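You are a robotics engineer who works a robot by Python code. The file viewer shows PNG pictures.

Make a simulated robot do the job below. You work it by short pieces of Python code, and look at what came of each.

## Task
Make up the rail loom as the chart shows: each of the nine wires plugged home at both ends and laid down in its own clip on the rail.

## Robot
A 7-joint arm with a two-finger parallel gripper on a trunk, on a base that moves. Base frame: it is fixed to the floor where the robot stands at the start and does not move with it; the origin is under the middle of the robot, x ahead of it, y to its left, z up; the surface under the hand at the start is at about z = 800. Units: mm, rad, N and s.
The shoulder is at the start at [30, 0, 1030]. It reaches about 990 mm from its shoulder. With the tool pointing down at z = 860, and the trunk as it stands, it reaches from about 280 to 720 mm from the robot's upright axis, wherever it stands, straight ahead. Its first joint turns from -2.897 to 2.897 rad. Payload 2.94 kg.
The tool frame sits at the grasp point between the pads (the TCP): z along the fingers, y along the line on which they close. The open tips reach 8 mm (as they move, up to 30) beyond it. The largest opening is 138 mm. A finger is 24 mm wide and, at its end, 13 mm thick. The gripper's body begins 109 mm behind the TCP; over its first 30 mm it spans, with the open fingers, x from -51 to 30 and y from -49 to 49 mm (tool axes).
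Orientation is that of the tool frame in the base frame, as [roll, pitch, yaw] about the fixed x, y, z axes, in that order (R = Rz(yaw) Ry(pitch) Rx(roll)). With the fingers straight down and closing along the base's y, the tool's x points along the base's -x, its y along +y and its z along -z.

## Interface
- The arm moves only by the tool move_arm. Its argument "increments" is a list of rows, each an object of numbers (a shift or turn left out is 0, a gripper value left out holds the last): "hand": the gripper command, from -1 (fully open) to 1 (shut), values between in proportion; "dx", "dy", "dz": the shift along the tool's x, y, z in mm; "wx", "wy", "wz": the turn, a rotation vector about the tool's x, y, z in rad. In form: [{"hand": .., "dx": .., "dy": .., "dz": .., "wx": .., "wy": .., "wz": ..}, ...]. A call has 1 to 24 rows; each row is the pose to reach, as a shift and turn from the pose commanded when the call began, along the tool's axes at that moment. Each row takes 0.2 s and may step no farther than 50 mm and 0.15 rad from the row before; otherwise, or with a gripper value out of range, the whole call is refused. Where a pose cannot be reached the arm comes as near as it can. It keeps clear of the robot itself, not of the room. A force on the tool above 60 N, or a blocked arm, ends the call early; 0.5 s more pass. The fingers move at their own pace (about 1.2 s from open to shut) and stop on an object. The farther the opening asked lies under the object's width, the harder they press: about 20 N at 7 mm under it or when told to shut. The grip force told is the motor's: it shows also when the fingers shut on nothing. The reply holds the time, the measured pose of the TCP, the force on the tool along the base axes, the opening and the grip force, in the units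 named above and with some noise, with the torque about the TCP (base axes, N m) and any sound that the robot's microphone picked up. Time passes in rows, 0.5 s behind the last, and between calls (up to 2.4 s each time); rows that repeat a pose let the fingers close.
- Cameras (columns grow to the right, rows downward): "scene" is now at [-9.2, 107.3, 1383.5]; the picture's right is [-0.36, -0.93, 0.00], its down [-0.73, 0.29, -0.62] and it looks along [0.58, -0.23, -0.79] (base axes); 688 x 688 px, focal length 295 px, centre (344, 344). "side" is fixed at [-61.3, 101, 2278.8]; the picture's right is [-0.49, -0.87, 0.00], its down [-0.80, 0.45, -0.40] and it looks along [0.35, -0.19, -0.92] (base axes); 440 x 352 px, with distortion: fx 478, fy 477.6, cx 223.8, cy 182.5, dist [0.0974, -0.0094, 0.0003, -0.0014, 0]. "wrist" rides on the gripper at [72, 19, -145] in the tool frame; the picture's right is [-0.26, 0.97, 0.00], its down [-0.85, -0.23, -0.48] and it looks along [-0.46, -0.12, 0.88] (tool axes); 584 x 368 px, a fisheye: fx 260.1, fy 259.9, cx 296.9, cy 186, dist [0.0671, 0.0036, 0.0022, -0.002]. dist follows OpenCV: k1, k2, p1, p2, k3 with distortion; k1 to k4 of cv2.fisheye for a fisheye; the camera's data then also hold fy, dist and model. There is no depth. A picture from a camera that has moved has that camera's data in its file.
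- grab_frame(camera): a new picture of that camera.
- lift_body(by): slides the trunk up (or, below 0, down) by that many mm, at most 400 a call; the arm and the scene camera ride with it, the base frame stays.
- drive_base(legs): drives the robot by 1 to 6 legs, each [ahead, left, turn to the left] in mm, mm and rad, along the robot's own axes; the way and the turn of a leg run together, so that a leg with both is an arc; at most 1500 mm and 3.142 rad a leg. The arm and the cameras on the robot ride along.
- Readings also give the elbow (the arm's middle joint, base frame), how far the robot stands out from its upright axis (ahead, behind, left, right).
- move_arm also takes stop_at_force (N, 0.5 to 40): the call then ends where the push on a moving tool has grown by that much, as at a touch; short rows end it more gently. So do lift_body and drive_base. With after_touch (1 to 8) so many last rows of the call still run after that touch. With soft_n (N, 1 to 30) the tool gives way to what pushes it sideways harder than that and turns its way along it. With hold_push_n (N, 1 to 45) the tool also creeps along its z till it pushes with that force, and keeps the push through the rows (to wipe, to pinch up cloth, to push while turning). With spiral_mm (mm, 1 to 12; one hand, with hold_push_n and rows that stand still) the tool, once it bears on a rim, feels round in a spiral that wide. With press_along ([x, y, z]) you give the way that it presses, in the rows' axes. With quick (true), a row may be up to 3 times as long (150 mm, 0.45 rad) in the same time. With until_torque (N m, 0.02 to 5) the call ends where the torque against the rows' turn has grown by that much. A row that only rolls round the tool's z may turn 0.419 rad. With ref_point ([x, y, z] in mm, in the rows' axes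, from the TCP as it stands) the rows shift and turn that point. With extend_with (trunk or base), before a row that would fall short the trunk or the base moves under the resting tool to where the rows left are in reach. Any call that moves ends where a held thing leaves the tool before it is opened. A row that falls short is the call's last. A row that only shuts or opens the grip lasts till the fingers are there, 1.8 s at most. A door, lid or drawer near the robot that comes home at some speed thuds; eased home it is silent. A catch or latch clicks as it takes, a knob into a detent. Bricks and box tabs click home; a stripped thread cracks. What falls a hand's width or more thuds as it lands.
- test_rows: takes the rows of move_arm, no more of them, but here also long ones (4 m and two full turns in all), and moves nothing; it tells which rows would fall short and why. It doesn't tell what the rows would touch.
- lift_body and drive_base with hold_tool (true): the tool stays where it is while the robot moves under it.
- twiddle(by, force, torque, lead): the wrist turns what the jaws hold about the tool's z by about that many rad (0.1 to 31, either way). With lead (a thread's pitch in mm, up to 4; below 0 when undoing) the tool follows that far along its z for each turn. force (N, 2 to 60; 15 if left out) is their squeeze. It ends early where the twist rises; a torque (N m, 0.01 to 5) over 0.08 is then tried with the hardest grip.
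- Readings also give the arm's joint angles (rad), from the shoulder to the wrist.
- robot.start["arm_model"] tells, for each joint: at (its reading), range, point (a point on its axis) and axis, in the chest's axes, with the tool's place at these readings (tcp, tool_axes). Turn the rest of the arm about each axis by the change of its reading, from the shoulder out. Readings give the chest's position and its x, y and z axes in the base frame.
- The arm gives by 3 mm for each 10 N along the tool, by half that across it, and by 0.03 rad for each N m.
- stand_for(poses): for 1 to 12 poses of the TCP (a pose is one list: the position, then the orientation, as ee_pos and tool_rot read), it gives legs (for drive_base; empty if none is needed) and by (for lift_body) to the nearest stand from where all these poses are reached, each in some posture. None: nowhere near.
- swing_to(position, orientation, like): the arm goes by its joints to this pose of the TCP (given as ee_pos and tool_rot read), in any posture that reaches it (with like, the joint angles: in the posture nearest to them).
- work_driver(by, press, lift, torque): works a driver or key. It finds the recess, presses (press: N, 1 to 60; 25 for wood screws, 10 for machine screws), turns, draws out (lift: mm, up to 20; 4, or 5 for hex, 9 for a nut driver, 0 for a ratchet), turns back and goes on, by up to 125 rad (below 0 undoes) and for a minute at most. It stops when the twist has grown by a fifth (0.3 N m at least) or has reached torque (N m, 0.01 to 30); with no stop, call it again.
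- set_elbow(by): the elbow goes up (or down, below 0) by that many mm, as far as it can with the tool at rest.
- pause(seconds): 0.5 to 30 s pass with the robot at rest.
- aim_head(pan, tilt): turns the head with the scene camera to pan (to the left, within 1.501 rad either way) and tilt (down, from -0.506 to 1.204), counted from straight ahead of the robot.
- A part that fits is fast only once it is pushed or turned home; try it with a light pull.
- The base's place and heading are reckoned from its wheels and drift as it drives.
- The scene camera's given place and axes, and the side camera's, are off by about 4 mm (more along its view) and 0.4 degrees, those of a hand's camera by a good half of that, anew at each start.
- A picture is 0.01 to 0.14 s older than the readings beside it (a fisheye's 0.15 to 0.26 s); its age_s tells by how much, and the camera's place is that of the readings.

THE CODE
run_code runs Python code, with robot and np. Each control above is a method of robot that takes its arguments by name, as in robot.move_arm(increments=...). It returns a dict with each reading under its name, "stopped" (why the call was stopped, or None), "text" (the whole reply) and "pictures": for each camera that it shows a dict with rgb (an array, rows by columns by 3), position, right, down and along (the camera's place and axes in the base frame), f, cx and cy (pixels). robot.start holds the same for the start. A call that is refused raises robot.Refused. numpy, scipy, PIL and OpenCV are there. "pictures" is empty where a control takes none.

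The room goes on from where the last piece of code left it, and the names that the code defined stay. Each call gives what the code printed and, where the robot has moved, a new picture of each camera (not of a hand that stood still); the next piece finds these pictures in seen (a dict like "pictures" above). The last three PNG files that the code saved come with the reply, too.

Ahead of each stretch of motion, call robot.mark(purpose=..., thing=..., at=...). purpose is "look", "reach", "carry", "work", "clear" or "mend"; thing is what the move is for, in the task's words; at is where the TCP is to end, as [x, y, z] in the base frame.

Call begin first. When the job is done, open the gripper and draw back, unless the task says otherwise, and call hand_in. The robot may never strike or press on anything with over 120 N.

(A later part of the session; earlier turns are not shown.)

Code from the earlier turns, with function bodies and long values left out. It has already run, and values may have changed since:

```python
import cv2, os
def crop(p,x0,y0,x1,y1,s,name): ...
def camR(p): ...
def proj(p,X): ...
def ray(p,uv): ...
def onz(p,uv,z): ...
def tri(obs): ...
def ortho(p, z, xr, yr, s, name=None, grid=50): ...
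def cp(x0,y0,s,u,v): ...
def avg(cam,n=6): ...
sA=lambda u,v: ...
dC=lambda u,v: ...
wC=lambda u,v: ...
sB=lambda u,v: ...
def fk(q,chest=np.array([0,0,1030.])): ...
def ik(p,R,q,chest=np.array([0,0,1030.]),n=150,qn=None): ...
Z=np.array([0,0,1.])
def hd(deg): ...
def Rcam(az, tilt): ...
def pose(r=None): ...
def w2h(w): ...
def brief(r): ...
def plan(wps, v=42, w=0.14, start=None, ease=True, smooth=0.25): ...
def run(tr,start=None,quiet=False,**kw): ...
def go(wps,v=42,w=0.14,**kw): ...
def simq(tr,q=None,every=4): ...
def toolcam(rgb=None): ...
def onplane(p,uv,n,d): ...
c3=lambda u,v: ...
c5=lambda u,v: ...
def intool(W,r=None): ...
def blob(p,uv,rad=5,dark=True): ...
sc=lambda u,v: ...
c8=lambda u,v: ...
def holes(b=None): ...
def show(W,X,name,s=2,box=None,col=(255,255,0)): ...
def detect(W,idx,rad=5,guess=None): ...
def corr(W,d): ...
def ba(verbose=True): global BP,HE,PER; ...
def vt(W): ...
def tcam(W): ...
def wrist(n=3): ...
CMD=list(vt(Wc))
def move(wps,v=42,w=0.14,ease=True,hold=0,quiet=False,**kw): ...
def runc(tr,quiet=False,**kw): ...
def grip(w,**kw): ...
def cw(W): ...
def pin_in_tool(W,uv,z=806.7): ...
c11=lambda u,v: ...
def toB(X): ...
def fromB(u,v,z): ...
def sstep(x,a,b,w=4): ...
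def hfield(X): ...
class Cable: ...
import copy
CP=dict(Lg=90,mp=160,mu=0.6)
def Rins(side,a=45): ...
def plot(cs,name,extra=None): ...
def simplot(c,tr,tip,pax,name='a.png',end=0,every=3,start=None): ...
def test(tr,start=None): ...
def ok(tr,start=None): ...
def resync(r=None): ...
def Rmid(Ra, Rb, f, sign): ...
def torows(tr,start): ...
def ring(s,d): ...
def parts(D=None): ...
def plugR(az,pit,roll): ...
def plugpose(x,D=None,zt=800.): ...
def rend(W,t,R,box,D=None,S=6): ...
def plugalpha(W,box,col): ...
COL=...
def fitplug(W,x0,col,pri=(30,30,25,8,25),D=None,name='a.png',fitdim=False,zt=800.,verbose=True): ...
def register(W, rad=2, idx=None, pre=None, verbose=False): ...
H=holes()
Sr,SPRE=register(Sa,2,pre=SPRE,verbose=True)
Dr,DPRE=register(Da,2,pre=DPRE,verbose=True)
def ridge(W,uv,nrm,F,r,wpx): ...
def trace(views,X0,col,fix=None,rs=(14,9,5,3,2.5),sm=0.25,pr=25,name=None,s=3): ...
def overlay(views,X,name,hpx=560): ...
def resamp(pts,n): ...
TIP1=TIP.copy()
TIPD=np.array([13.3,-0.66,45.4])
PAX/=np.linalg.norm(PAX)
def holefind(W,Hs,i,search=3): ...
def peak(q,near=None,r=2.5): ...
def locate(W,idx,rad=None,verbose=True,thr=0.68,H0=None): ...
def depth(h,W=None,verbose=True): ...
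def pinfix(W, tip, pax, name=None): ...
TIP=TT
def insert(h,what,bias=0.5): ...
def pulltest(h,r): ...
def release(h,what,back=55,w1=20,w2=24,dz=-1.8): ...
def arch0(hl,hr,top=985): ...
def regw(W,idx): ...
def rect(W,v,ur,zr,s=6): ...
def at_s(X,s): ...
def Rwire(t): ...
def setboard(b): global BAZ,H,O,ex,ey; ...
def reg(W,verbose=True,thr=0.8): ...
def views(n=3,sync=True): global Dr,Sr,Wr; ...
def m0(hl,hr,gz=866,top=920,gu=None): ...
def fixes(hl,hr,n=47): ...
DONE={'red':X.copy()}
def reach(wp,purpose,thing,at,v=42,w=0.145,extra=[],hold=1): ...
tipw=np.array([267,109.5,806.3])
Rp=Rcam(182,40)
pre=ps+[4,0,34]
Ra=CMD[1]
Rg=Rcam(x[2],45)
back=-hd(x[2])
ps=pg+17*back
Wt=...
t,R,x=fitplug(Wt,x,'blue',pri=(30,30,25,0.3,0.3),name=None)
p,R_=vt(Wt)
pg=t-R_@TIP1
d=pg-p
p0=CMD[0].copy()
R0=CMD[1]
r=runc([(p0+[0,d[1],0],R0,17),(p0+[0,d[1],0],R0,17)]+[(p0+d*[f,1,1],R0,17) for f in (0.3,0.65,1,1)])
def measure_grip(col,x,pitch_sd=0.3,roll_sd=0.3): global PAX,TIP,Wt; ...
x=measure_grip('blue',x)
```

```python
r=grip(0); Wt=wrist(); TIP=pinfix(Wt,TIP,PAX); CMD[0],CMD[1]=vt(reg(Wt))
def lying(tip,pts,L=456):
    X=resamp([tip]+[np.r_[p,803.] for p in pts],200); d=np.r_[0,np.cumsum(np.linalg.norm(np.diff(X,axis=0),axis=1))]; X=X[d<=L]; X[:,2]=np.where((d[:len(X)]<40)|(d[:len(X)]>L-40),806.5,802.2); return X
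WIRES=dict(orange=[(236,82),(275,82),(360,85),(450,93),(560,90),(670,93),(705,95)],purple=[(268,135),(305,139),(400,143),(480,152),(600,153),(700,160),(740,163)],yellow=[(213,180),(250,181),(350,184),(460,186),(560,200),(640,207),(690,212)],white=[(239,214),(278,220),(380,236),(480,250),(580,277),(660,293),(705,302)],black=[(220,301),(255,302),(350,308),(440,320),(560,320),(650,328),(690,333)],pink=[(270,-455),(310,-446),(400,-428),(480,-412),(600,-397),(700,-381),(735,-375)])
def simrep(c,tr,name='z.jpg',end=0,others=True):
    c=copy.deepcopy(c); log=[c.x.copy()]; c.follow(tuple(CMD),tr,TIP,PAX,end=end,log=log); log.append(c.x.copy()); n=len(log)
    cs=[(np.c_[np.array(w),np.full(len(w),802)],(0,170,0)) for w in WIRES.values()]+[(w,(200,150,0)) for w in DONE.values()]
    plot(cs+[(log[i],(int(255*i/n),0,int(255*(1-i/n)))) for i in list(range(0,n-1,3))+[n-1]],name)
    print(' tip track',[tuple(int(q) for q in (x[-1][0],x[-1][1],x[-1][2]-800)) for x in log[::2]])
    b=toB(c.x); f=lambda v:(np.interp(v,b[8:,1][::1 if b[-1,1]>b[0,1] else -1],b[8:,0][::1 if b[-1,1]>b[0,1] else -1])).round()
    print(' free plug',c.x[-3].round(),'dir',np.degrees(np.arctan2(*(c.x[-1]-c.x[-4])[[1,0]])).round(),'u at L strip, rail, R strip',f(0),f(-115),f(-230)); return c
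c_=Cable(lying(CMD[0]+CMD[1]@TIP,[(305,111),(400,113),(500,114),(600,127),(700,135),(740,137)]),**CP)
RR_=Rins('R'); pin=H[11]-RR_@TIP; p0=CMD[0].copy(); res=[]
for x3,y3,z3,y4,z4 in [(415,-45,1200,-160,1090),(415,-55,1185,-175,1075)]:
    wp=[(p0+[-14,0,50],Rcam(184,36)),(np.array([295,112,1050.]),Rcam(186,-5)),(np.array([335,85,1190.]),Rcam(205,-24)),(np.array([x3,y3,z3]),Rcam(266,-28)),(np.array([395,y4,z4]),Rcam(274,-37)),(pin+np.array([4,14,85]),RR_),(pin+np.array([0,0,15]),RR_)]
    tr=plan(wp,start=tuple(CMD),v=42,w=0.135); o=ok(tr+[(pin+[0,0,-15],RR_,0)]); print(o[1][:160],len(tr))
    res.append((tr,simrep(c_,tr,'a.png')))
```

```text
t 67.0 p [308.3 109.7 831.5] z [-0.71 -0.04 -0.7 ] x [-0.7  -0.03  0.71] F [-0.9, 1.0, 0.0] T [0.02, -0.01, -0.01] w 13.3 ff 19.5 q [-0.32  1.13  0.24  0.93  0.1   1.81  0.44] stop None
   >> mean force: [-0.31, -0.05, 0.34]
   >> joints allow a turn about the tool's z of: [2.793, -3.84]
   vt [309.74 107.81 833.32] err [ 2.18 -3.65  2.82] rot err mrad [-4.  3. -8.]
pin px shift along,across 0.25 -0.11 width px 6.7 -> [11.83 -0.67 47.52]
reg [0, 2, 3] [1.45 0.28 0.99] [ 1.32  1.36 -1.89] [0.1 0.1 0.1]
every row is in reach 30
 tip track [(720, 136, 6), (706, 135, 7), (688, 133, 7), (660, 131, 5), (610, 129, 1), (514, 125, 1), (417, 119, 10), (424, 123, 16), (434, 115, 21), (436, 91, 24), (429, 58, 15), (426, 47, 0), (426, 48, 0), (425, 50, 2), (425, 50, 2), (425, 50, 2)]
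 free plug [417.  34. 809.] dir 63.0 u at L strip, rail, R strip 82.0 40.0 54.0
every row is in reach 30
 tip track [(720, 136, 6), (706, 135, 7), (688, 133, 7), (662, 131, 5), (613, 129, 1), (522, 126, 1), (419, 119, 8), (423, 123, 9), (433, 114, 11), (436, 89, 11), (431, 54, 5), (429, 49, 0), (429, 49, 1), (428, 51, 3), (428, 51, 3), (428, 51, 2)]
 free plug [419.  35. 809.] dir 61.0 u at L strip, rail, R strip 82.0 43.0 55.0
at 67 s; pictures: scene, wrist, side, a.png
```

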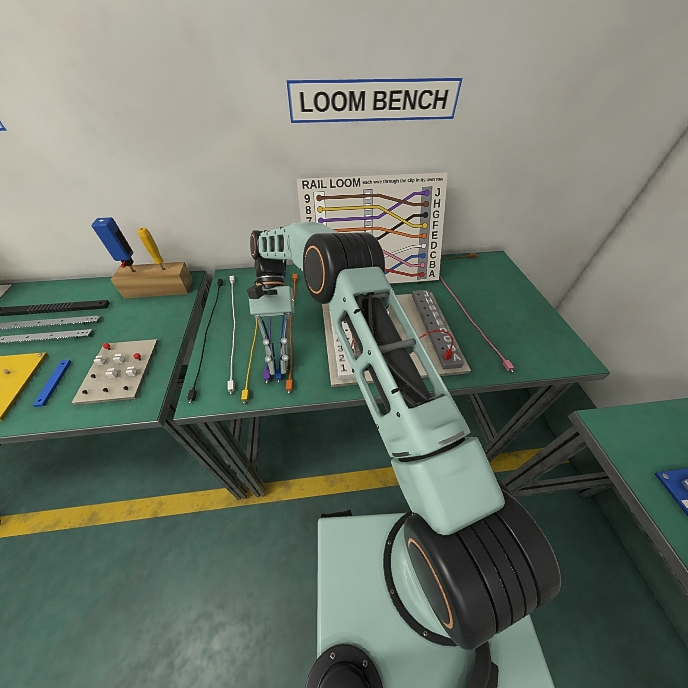

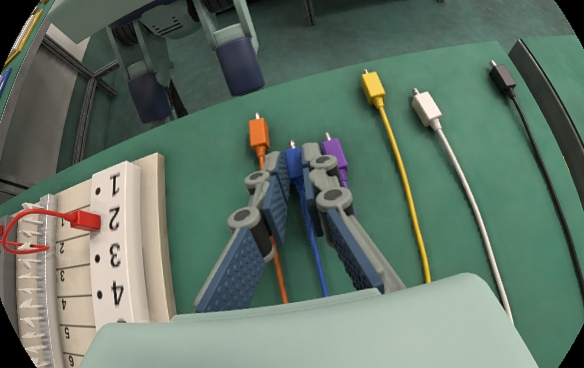

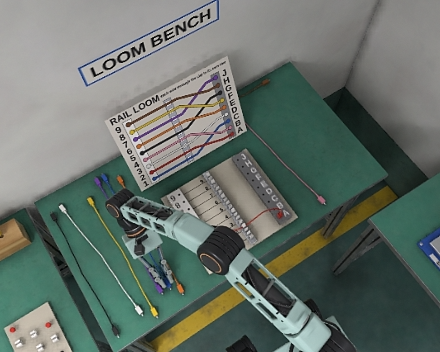

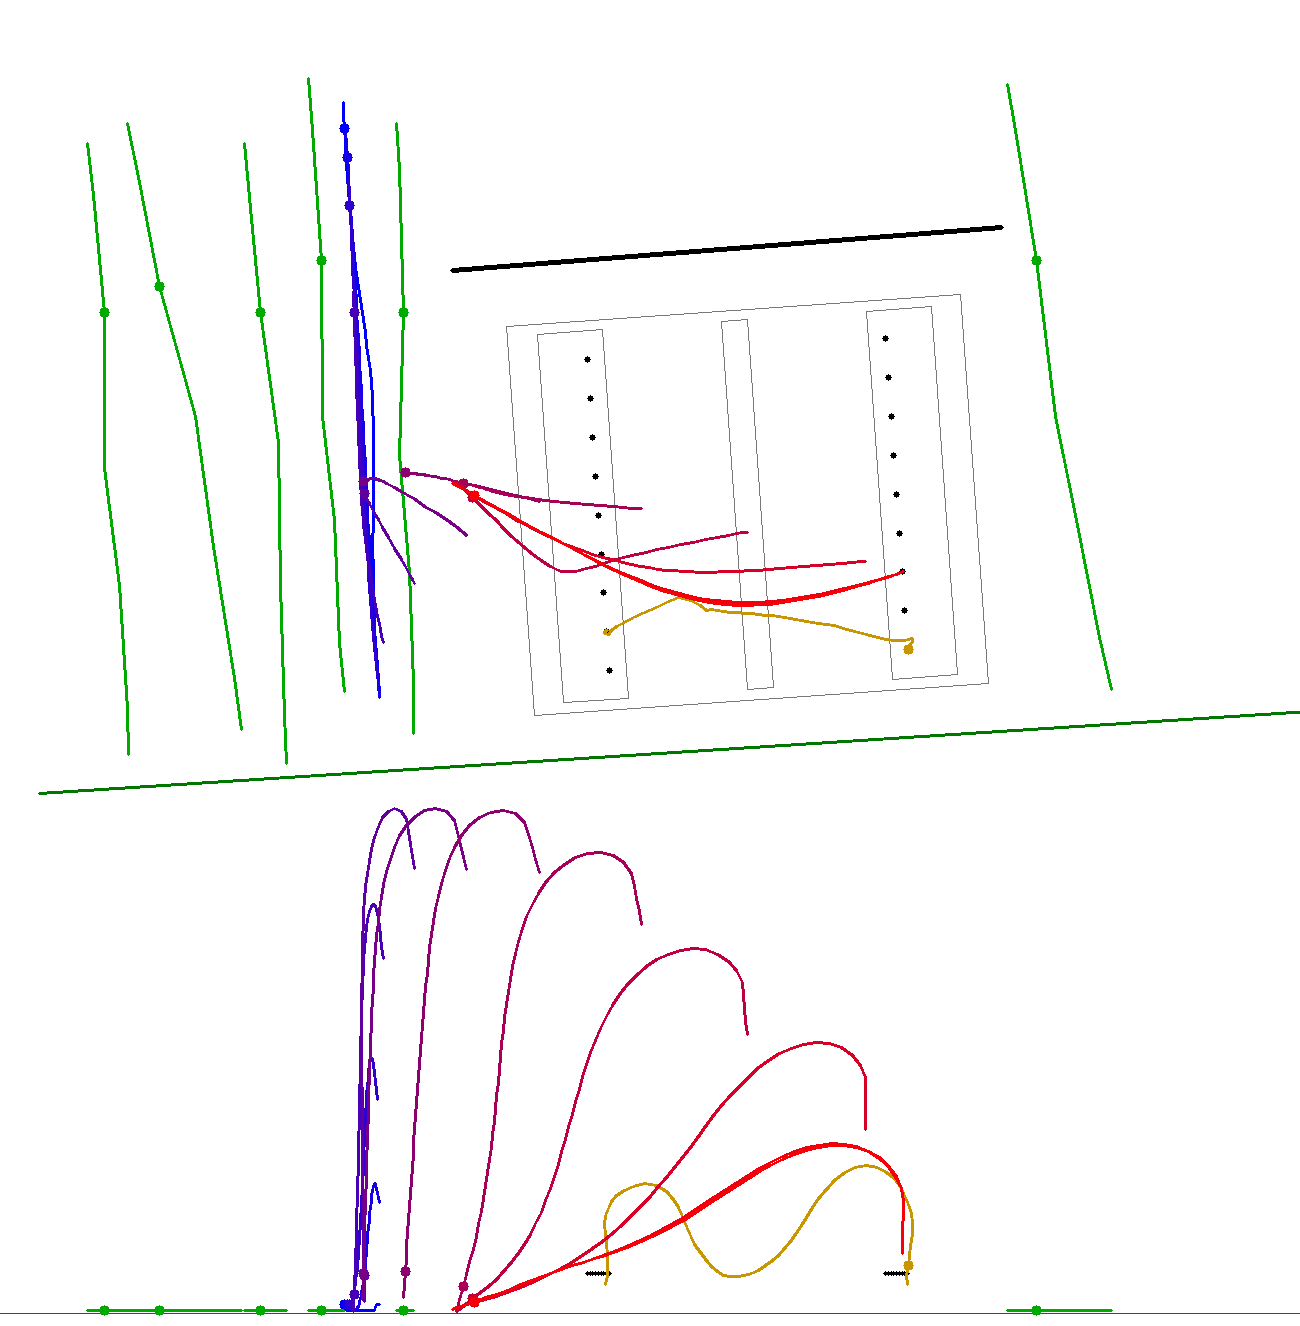

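```python
wp=[(p0+[-14,0,50],Rcam(184,36)),(np.array([298,112,1050.]),Rcam(186,-5)),(np.array([345,85,1188.]),Rcam(205,-24)),(np.array([425,-30,1195]),Rcam(262,-28)),(np.array([400,-182,1090]),Rcam(270,-37)),(pin+np.array([4,8,88]),RR_),(pin+np.array([0,0,15]),RR_)]
tr=plan(wp,start=tuple(CMD),v=42,w=0.135); o=ok(tr+[(pin+[0,0,-15],RR_,0)]); print(o[1][:160],len(tr))
c2=simrep(c_,tr)
if o[0]:
    robot.mark(purpose='carry',thing='blue wire, first plug to socket C',at=pin.round().tolist())
    r=runc(tr+[tr[-1]]); views(); crop(Sr,250,250,500,410,5.5,'a.png'); crop(Wr,160,60,420,220,4,'b.png'); print(depth(11))
```

```text
every row is in reach 30
 tip track [(720, 136, 6), (706, 135, 7), (688, 133, 7), (662, 131, 5), (615, 129, 1), (527, 126, 1), (430, 119, 8), (435, 124, 12), (447, 118, 16), (450, 96, 20), (442, 60, 7), (440, 53, 0), (440, 53, 1), (440, 54, 2), (440, 53, 2), (440, 54, 2)]
 free plug [436.  36. 809.] dir 75.0 u at L strip, rail, R strip 122.0 76.0 61.0
t 74.2 p [ 357.2 -321.2  890.1] z [-0.04  0.7  -0.72] x [ 0.05 -0.71 -0.7 ] F [-0.1, -0.2, -0.3] T [-0.02, 0.03, -0.01] w 13.3 ff 19.6 q [ 0.72  0.81  0.12  1.37  0.49  1.51 -2.42] stop None
   >> joints allow a turn about the tool's z of: [5.76, -1.571]
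   vt [ 358.07 -321.44  890.83] err [-3.05 -2.2   3.16] rot err mrad [-13.  -4.  -4.]
reg [8, 10, 11, 12, 13, 14, 15, 16, 17] [-1.91 -0.45 -0.46] [0.04 4.03 0.91] [0.5 0.  0.1 0.1 0.1 0.1 0.1 0.1 0.1]
board shift [0.64 0.05 0.78] rot mrad [-0.13  1.93 -5.68] res {10: 0.1, 11: 0.1, 12: 0.1, 13: 0.1, 14: 0.0, 15: 0.1, 16: 0.1, 17: 0.1}
[  3.41   3.22 -16.91]
at 74 s; pictures: scene, wrist, side, a.png, b.png
```

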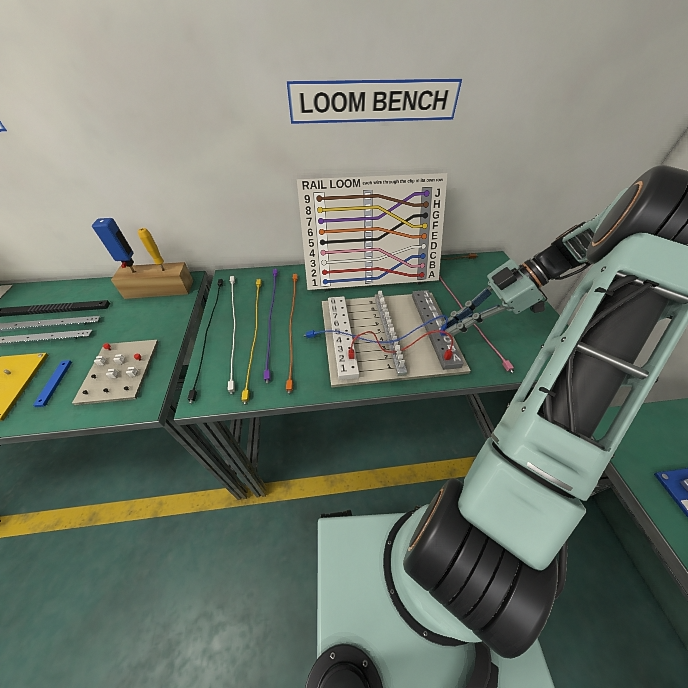

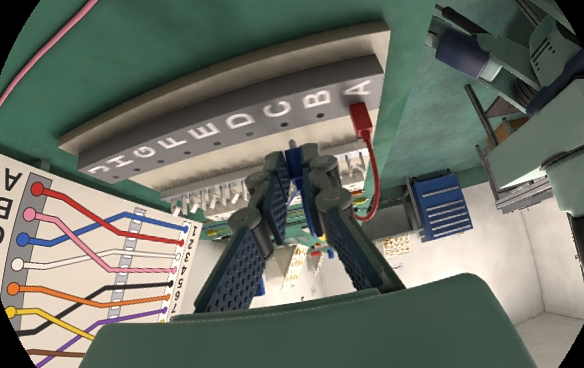

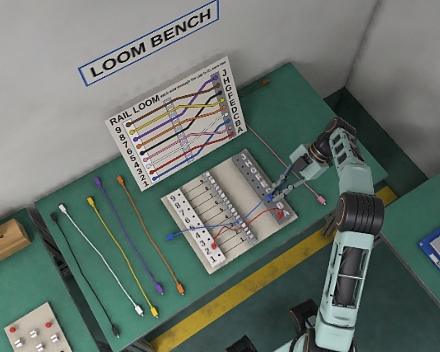

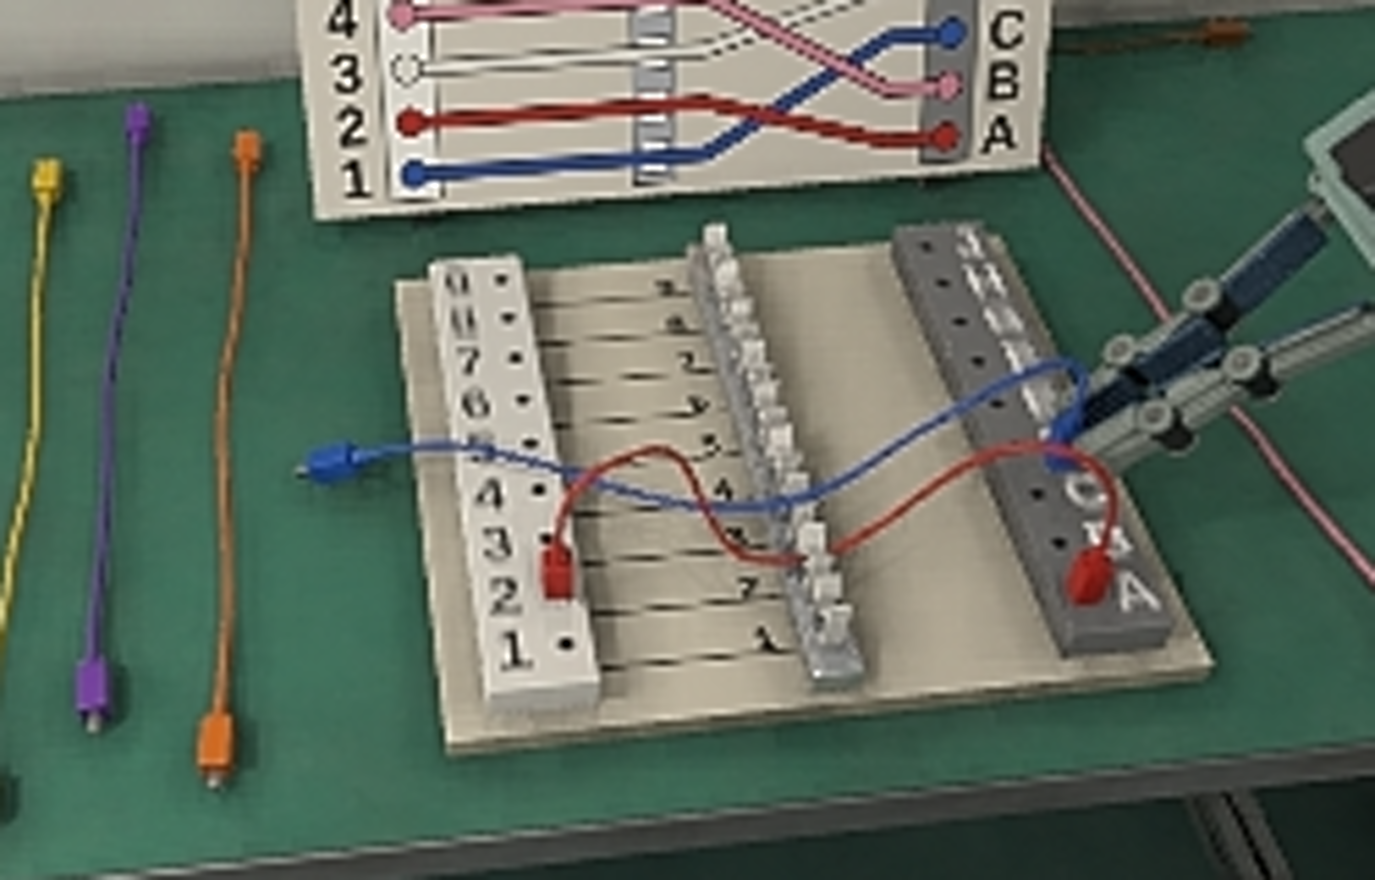

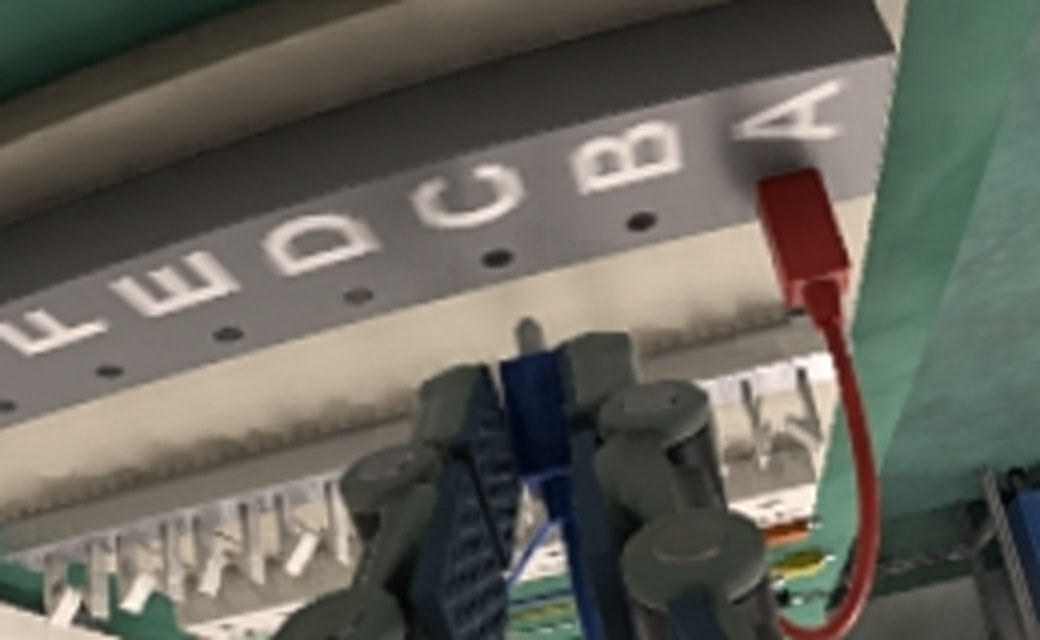

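```python
tipw=CMD[0]+CMD[1]@TIP
X0=resamp([tipw,tipw+22*Z,tipw+44*Z,fromB(62,-215,915),fromB(62,-170,890),fromB(62,-115,848),fromB(85,-50,836),fromB(115,10,834),fromB(125,60,822),fromB(118,112,803)],61)
X,cnt=trace([Sr,Dr,Wr],X0,'blue',fix={0:tipw,2:tipw+15*Z},rs=(20,14,9,5,3,2.5),sm=0.5,name='a.png'); print(np.c_[toB(X),cnt.T][8::2].round(0).tolist())
```

```text
[[57.0, -228.0, 906.0, 1.0, 0.0, 1.0], [56.0, -218.0, 916.0, 0.0, 0.0, 1.0], [54.0, -203.0, 917.0, 1.0, 0.0, 0.0], [51.0, -189.0, 913.0, 1.0, 0.0, 0.0], [49.0, -176.0, 906.0, 0.0, 1.0, 0.0], [47.0, -164.0, 899.0, 1.0, 1.0, 0.0], [47.0, -152.0, 890.0, 1.0, 1.0, 0.0], [46.0, -141.0, 880.0, 1.0, 1.0, 0.0], [46.0, -129.0, 869.0, 1.0, 1.0, 0.0], [49.0, -117.0, 859.0, 1.0, 0.0, 0.0], [53.0, -104.0, 849.0, 1.0, 1.0, 0.0], [59.0, -91.0, 841.0, 1.0, 0.0, 0.0], [66.0, -78.0, 835.0, 0.0, 1.0, 0.0], [73.0, -64.0, 831.0, 1.0, 0.0, 0.0], [80.0, -51.0, 829.0, 0.0, 1.0, 0.0], [87.0, -37.0, 829.0, 1.0, 1.0, 1.0], [94.0, -24.0, 830.0, 0.0, 1.0, 1.0], [101.0, -10.0, 832.0, 1.0, 0.0, 1.0], [107.0, 3.0, 833.0, 1.0, 1.0, 0.0], [114.0, 16.0, 833.0, 1.0, 1.0, 0.0], [120.0, 29.0, 832.0, 1.0, 1.0, 0.0], [125.0, 42.0, 829.0, 1.0, 1.0, 0.0], [130.0, 56.0, 823.0, 0.0, 1.0, 0.0], [132.0, 70.0, 817.0, 0.0, 0.0, 0.0], [134.0, 86.0, 811.0, 0.0, 1.0, 0.0], [135.0, 103.0, 806.0, 1.0, 0.0, 0.0], [135.0, 122.0, 802.0, 0.0, 0.0, 0.0]]
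at 74 s; pictures: a.png
```

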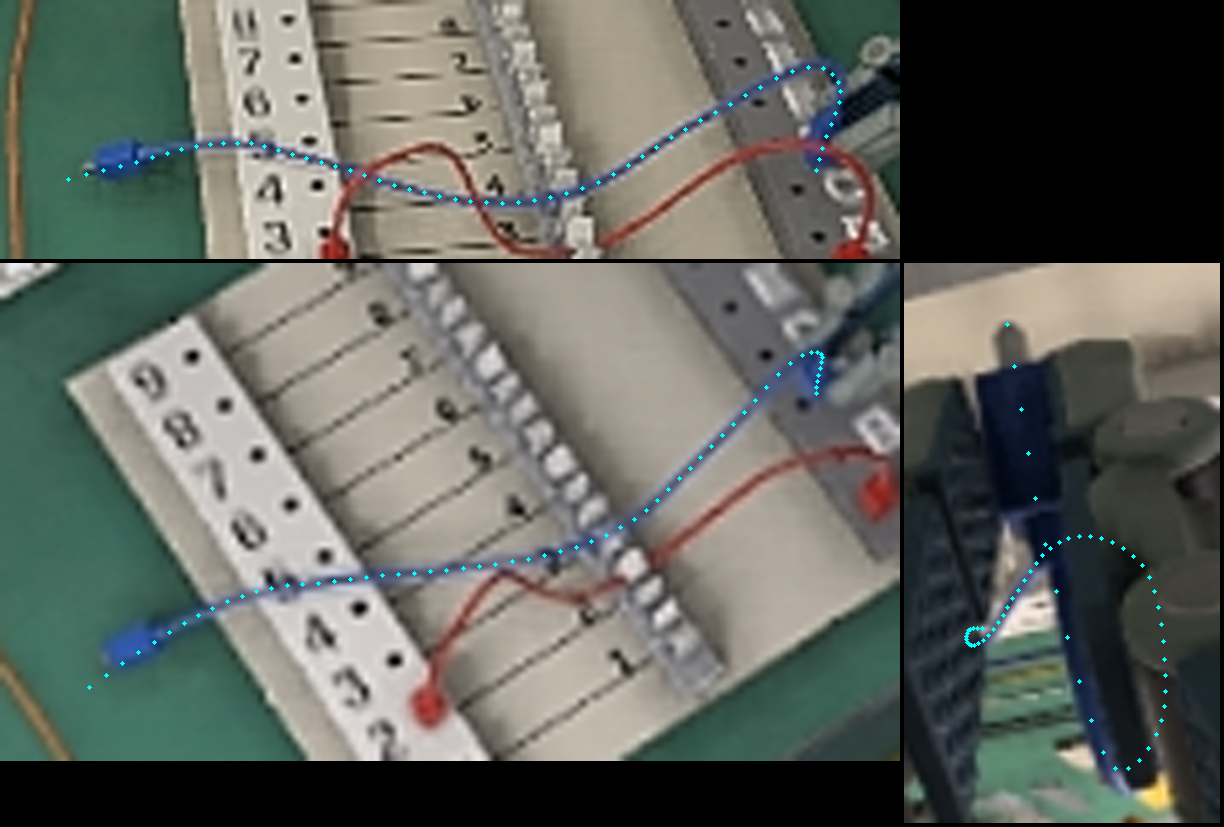

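```python
def plugin(h,what,bias=0.7):
    snap,d2,r=insert(h,what,bias)
    if snap and d2[2]>8:
        r,d=pulltest(h,r)
        if d[2]>d2[2]-1.2 and r['ft_force'][2]<-2: release(h,what); views(); return True
    print('CHECK'); return False
good=plugin(11,'blue wire, plug into socket C')
if good:
    X0=X.copy(); X0[:30,2]-=np.linspace(26,0,30)
    X,cnt=trace([Sr,Dr,Wr],X0,'blue',fix={0:H[11]-9*Z,2:H[11]+6*Z},rs=(14,9,5,3,2.5),sm=0.5,name='b.png'); print(np.c_[toB(X),cnt.T][18::2].round(0).tolist())
```

```text
board shift [0.64 0.04 0.78] rot mrad [-0.14  2.02 -5.55] res {10: 0.1, 11: 0.1, 12: 0.1, 13: 0.1, 14: 0.1, 15: 0.1, 16: 0.1, 17: 0.1}
d [  3.45   2.5  -16.9 ]
t 77.0 p [ 359.9 -318.5  864.4] z [-0.04  0.71 -0.71] x [ 0.05 -0.7  -0.71] F [-1.5, -1.8, 14.9] T [0.39, 0.06, 0.03] w 13.3 ff 19.8 q [ 0.72  0.86  0.13  1.36  0.5   1.48 -2.44] stop None
   >> joints allow a turn about the tool's z of: [5.76, -1.571]
   >> heard: snap
   vt [ 362.5  -317.52  864.66] err [0.98 1.42 7.23] rot err mrad [12. -1. -0.]
snap True depth [0.32 0.39 8.9 ]
t 78.1 p [ 360.  -318.   864.9] z [-0.04  0.69 -0.72] x [ 0.05 -0.72 -0.7 ] F [0.9, -1.3, -2.4] T [-0.07, -0.03, -0.02] w 13.3 ff 19.8 q [ 0.7   0.85  0.1   1.37  0.5   1.47 -2.44] stop None
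   >> joints allow a turn about the tool's z of: [5.76, -1.571]
   vt [ 363.   -317.49  865.03] err [ 1.48  1.45 -0.66] rot err mrad [-3.  1. -1.]
pull -2.4 depth [ 0.11 -0.26  9.13]
t 79.8 p [ 363.2 -356.6  901.1] z [-0.04  0.7  -0.71] x [ 0.05 -0.71 -0.7 ] F [0.1, -0.2, -0.5] T [0.03, -0.01, -0.01] w 24.5 ff 0.0 q [ 0.74  0.87  0.09  1.22  0.48  1.62 -2.41] stop None
   >> joints allow a turn about the tool's z of: [5.76, -1.571]
   vt [ 364.69 -356.31  902.78] err [ 0.75  0.93 -0.51] rot err mrad [ 4. -0.  1.]
reg [4, 10, 12, 13, 14, 15, 16, 17] [-0.84 -0.   -1.33] [ 2.94  3.42 -0.77] [0.3 0.  0.1 0.  0.1 0.1 0.1 0.1]
[[46.0, -167.0, 884.0, 1.0, 1.0, 0.0], [45.0, -155.0, 878.0, 1.0, 1.0, 0.0], [43.0, -143.0, 870.0, 1.0, 1.0, 0.0], [42.0, -130.0, 860.0, 1.0, 1.0, 0.0], [42.0, -116.0, 851.0, 1.0, 1.0, 0.0], [43.0, -102.0, 844.0, 0.0, 0.0, 0.0], [47.0, -87.0, 837.0, 1.0, 0.0, 0.0], [53.0, -72.0, 832.0, 1.0, 0.0, 0.0], [61.0, -58.0, 830.0, 1.0, 0.0, 0.0], [68.0, -44.0, 829.0, 1.0, 0.0, 1.0], [75.0, -31.0, 830.0, 1.0, 0.0, 0.0], [83.0, -18.0, 832.0, 0.0, 0.0, 1.0], [91.0, -6.0, 832.0, 1.0, 0.0, 1.0], [99.0, 6.0, 833.0, 1.0, 1.0, 1.0], [107.0, 19.0, 833.0, 1.0, 1.0, 0.0], [115.0, 32.0, 832.0, 1.0, 1.0, 0.0], [122.0, 44.0, 829.0, 1.0, 1.0, 0.0], [129.0, 56.0, 824.0, 0.0, 0.0, 0.0], [137.0, 68.0, 816.0, 0.0, 0.0, 0.0], [144.0, 82.0, 806.0, 0.0, 0.0, 0.0], [151.0, 98.0, 797.0, 1.0, 0.0, 0.0], [157.0, 117.0, 789.0, 0.0, 0.0, 0.0]]
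at 80 s; pictures: scene, wrist, side, a.png, b.png
```

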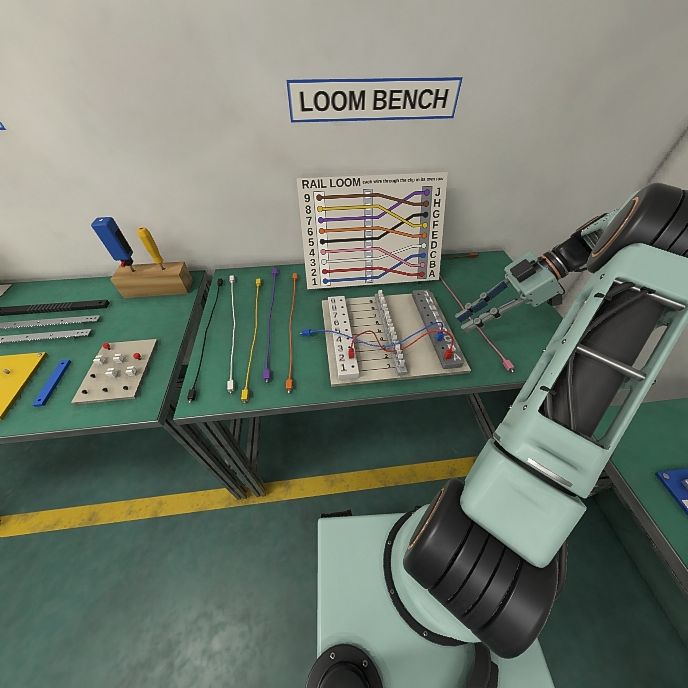

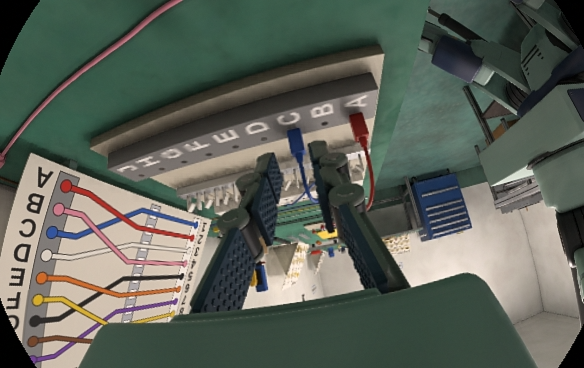

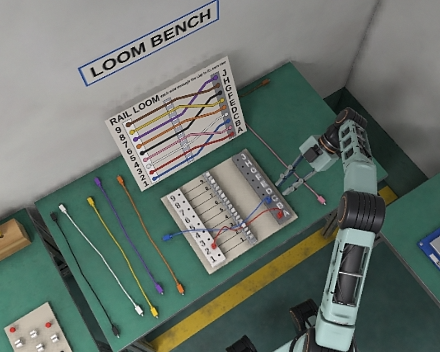

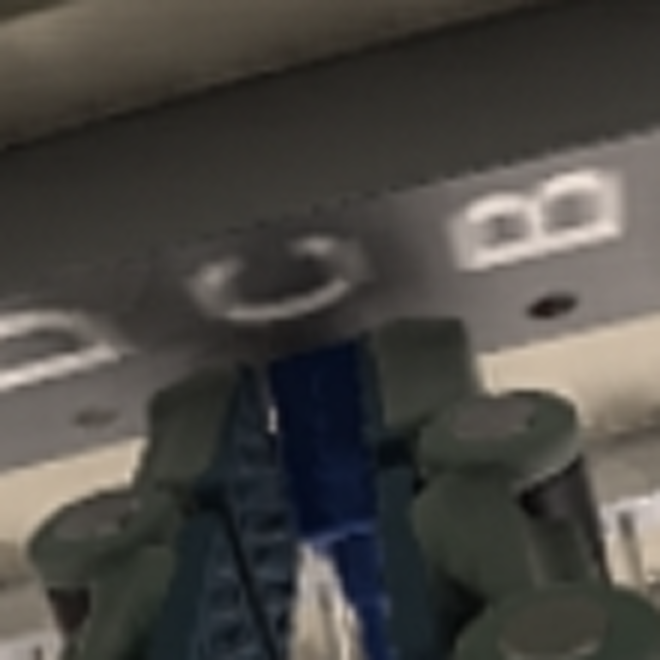

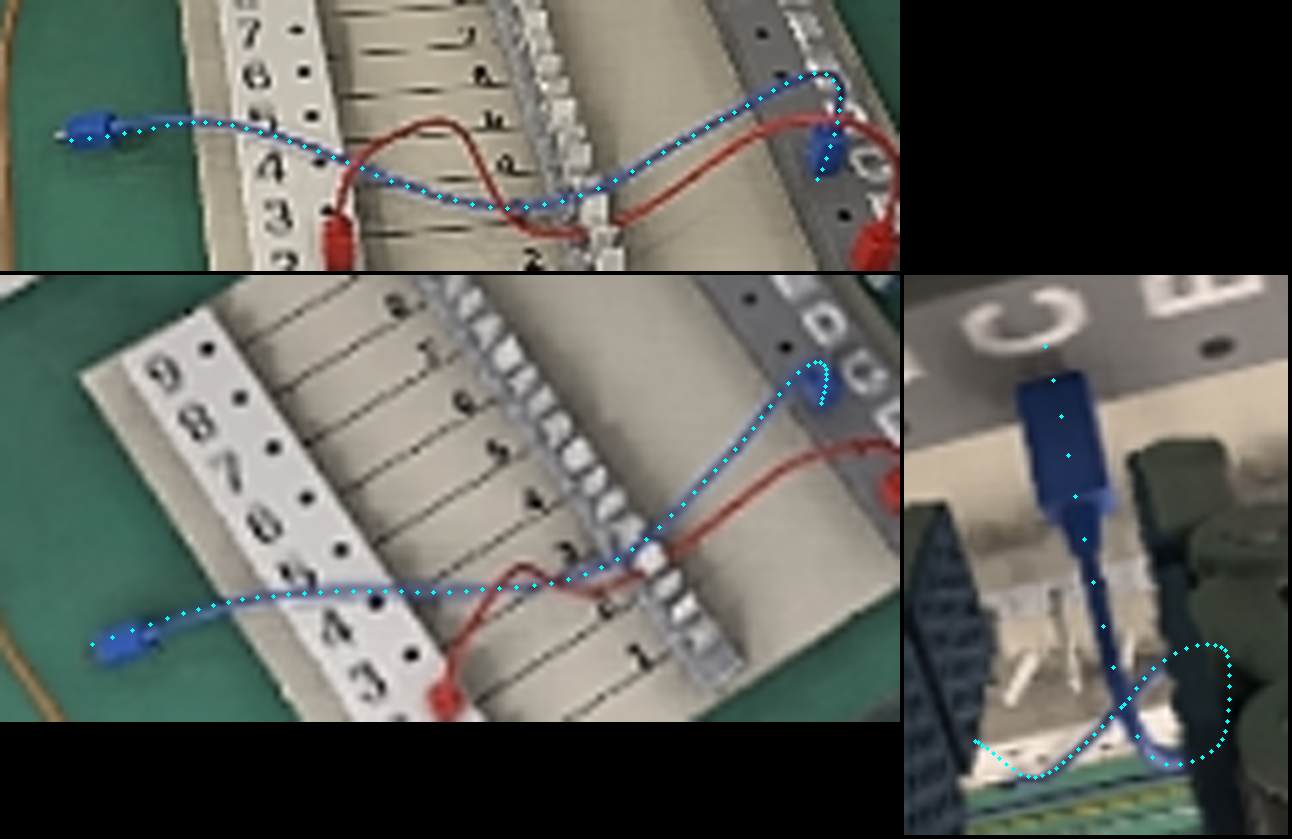

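```python
def colblob(W,X,col,r=9):
    uv=proj(W,X)[0]; F=np.array(COL[col],float)
    for it in range(3):
        x0,y0=(uv-r).round().astype(int); c=W['rgb'][y0:y0+2*r+1,x0:x0+2*r+1].astype(float); G=np.median(c.reshape(-1,3),0)
        ab=c@np.linalg.pinv(np.c_[F,G]).T; a=np.clip(ab[...,0],0,None)/np.maximum(np.abs(ab).sum(2),1e-3); a*=np.linalg.norm(c-ab@np.c_[F,G].T,axis=2)<25
        a=cv2.GaussianBlur(a,(0,0),1.3); a=np.clip(a-0.6*a.max(),0,None); yy,xx=np.mgrid[:2*r+1,:2*r+1]; uv=np.array([x0+(a*xx).sum()/a.sum(),y0+(a*yy).sum()/a.sum()])
    return uv
def freeplug(col,guess):
    a=onz(Sr,colblob(Sr,guess,col),813); b=onz(Dr,colblob(Dr,guess,col,6),813); print('plug centre scene',a,'side',b); return (a+b)/2
c=freeplug('blue',fromB(135,88,812)); az=78
Rg=Rcam(az,18); tipw=c+plugR(az,27,0)@[21,0,0]; pg=tipw-Rg@TIPD; pre=pg-48*Rg[:,2]; Ra=CMD[1]; print(pg)
r=reach([(np.array([372,-315,985.]),Rmid(Ra,Rg,0.2,1),28),(np.array([392,-160,1000.]),Rmid(Ra,Rg,0.55,1),32),(pre+[-3,-22,45],Rmid(Ra,Rg,0.88,1),34),(pre,Rg,34)],'reach','blue wire, second plug',pg,extra=[(pg,Rg,30)])
if r: views(); t,R,x=fitplug(Wr,np.r_[tipw[:2],az,27,0],'blue',pri=(30,30,25,10,25),name='b.png'); crop(Wr,220,70,380,230,6,'a.png')
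```

```text
plug centre scene [415.52  44.54 813.  ] side [418.    44.55 813.  ]
[415.75  36.61 842.53]
t 85.8 p [417.7  22.3 888.1] z [ 0.06  0.3  -0.95] x [0.21 0.93 0.31] F [0.2, -0.3, -1.0] T [0.01, -0.01, -0.01] w 33.2 ff 0.0 q [-0.46  0.55 -0.36  1.67  0.61  0.93  1.58] stop None
   >> joints allow a turn about the tool's z of: [1.571, -5.76]
   vt [417.01  24.41 888.76] err [4.35 2.3  0.57] rot err mrad [ 1.  8. -5.]
reg [2, 3, 4, 7, 8] [ 0.32  1.87 -0.1 ] [-2.82  0.3  -3.86] [0.1 0.1 0.1 0.1 0.1]
plug tip [424.08  63.69 801.  ] az,pitch,roll [77.33 32.43  5.4 ] dims [] cost 1.01
at 86 s; pictures: scene, wrist, side, b.png, a.png
```

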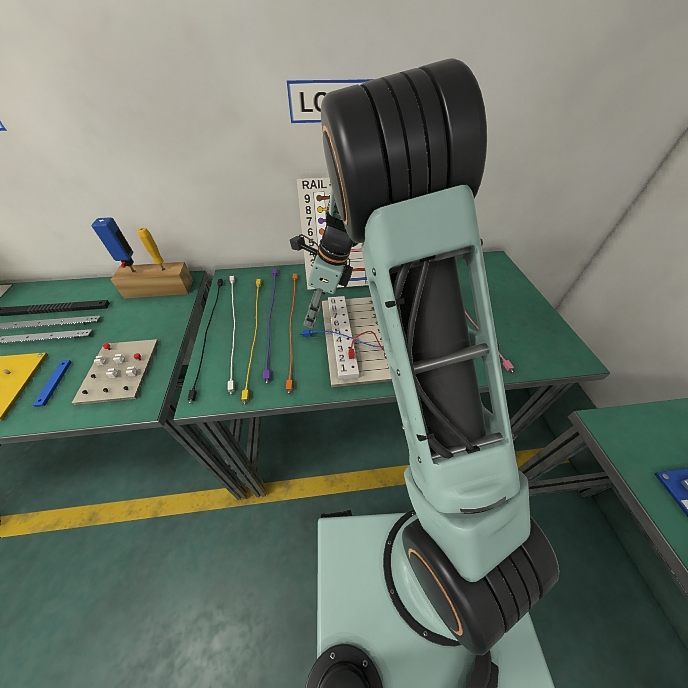

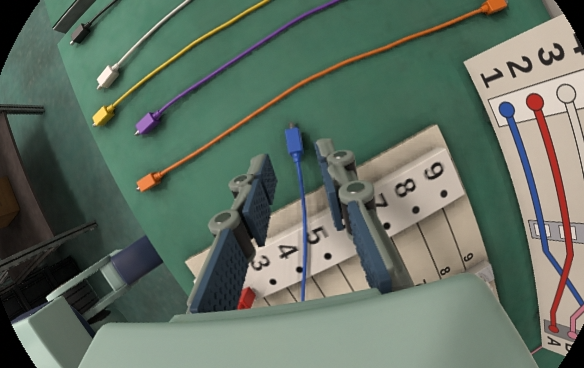

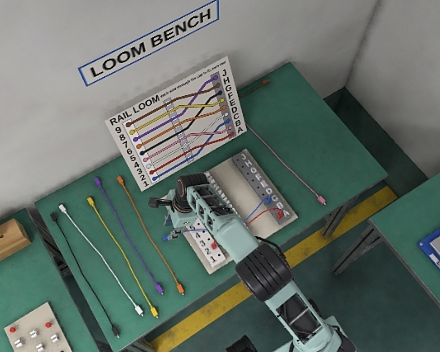

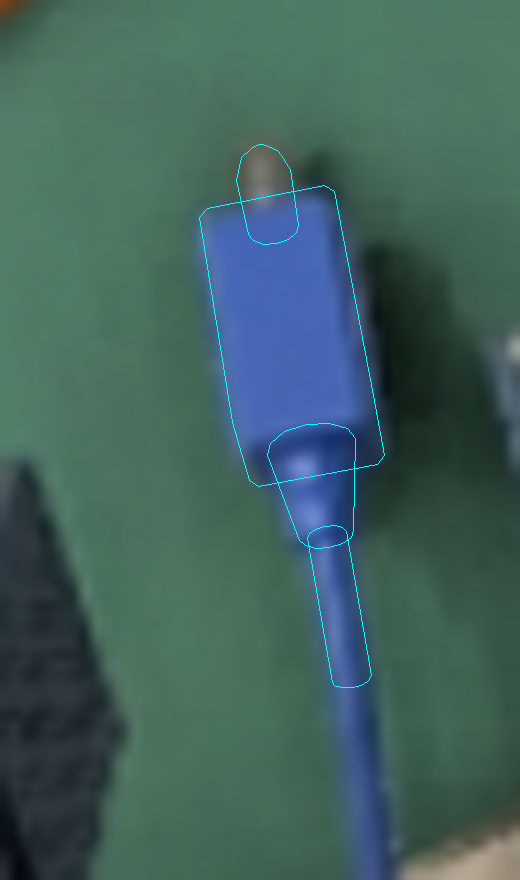

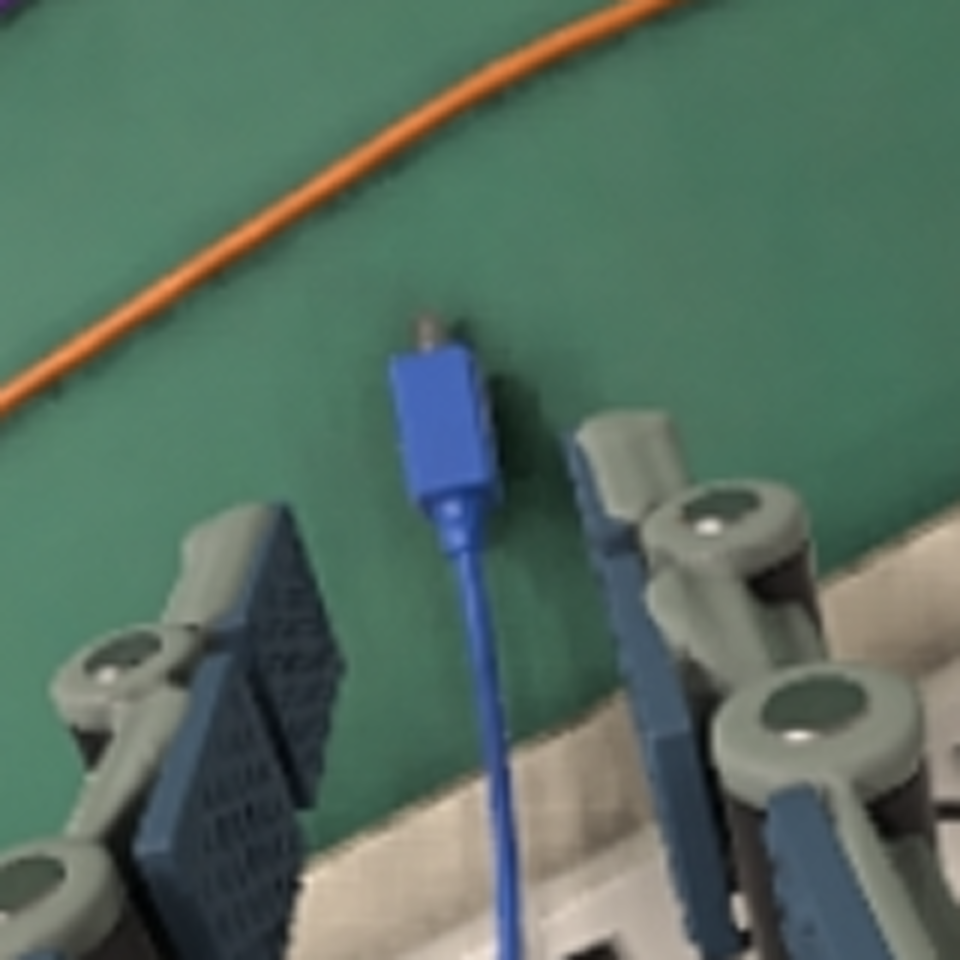

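```python
def slope(col,t,az,pit=20,name=None):
    h=hd(az); X0=np.array([t-h*s*np.cos(np.radians(pit))+Z*min(s*np.sin(np.radians(pit)),32) for s in np.arange(0,131,6.5)])
    X,cnt=trace([Sr,Wr],X0,col,fix={0:t+0.8*Z},rs=(9,5,3,2.5),sm=0.3,name=name); s=-(X-t)@h; both=cnt.sum(0)==2
    print(np.c_[s,X[:,2],cnt.T][3:16].round(1).tolist())
    m=(s>38)&(s<80); a=np.degrees(np.arctan2(X[m,2]-803,s[m]-2)); print('chord slopes',a.round(1)); return a[:3].mean()
pit=slope('blue',t,x[2],22,name='a.png')
```

```text
[[19.7, 803.3, 1.0, 0.0], [25.8, 805.5, 0.0, 1.0], [31.7, 808.1, 1.0, 1.0], [37.5, 811.0, 0.0, 0.0], [43.3, 814.0, 0.0, 1.0], [49.1, 817.0, 0.0, 1.0], [54.9, 819.9, 0.0, 1.0], [60.8, 822.7, 0.0, 1.0], [66.7, 825.3, 0.0, 1.0], [72.6, 827.8, 1.0, 1.0], [78.6, 830.3, 1.0, 1.0], [84.6, 830.8, 1.0, 1.0], [90.5, 830.9, 1.0, 1.0]]
chord slopes [14.9 16.5 17.7 18.5 19.  19.4 19.6]
at 86 s; pictures: a.png
```

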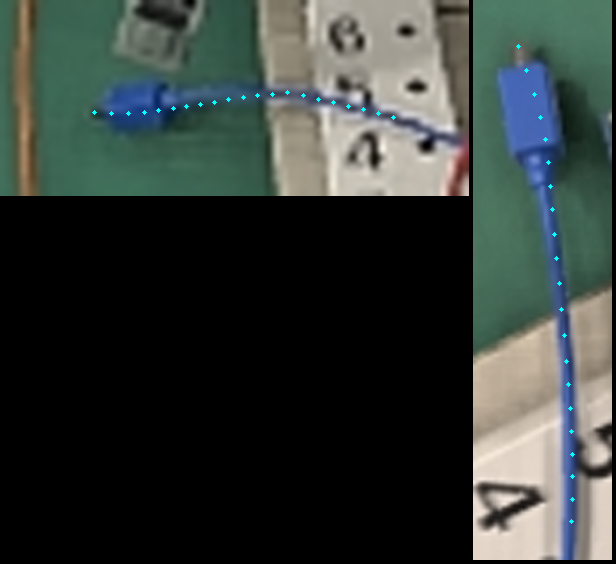

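```python
def grasp(col,x,pit,what,open1=28,open2=25,tipd=None,zmin=831.2,sd=(1,10)):
    tipd=TIPD if tipd is None else tipd
    x=np.array(x,float); x[3]=pit; t,R,x=fitplug(Wr,x,col,pri=(30,30,25)+tuple(sd),name=None); x[3]=pit
    Rg=Rcam(x[2],45-pit); pg=t-Rg@tipd; low=(pg+Rg@[-12,0,29.5])[2]
    if low<801.8: pg[2]+=801.8-low
    robot.mark(purpose='reach',thing=what,at=pg.round().tolist())
    r=move([(pg-16*Rg[:,2]+(4*Z if pit<5 else 0),Rg,open1),(pg,Rg,open2)],v=18,hold=1)
    x=measure_grip(col,x,*sd); crop(Wt,240,100,360,220,5,'b.png'); return x
def close():
    global TIP
    r=grip(0); W=wrist(); TIP=pinfix(W,TIP,PAX); CMD[0],CMD[1]=vt(reg(W,verbose=False)); crop(W,240,100,360,220,5,'b.png'); return r
x=grasp('blue',x,23,'blue wire, second plug')
if 39.5<TIP@[.707,0,.707]<44: r=close()
```

```text
plug tip [424.14  63.98 801.07] az,pitch,roll [77.03 30.27  5.9 ] dims [] cost 1.01
t 87.4 p [419.4  35.7 836.4] z [ 0.09  0.37 -0.92] x [0.22 0.9  0.38] F [0.2, -0.2, -0.1] T [-0.02, 0.04, -0.02] w 24.8 ff 0.1 q [-0.39  0.62 -0.27  1.74  0.76  0.79  1.44] stop None
   >> joints allow a turn about the tool's z of: [1.745, -5.76]
   vt [417.77  37.61 836.71] err [-0.44  2.36 -1.47] rot err mrad [  5.   0. -12.]
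plug tip [424.24  64.57 801.67] az,pitch,roll [76.31 25.59  5.42] dims [] cost 1.32
tip in tool [13.89 -2.02 43.57] axis [0.67 0.   0.74] along 40.62037577290161 across -20.983750305676924
t 88.0 p [419.3  35.8 836.2] z [ 0.09  0.37 -0.92] x [0.22 0.9  0.38] F [-0.4, 0.1, 0.2] T [-0.02, 0.02, -0.01] w 13.5 ff 20.3 q [-0.39  0.62 -0.27  1.74  0.76  0.79  1.44] stop None
   >> mean force: [-0.09, 0.25, -0.15]
   >> joints allow a turn about the tool's z of: [1.745, -5.76]
   vt [417.66  37.8  836.51] err [-0.55  2.56 -1.67] rot err mrad [  5.   0. -12.]
pin px shift along,across 0.25 0.02 width px 6.5 -> [14.07 -0.57 43.63]
at 88 s; pictures: scene, wrist, side, b.png
```

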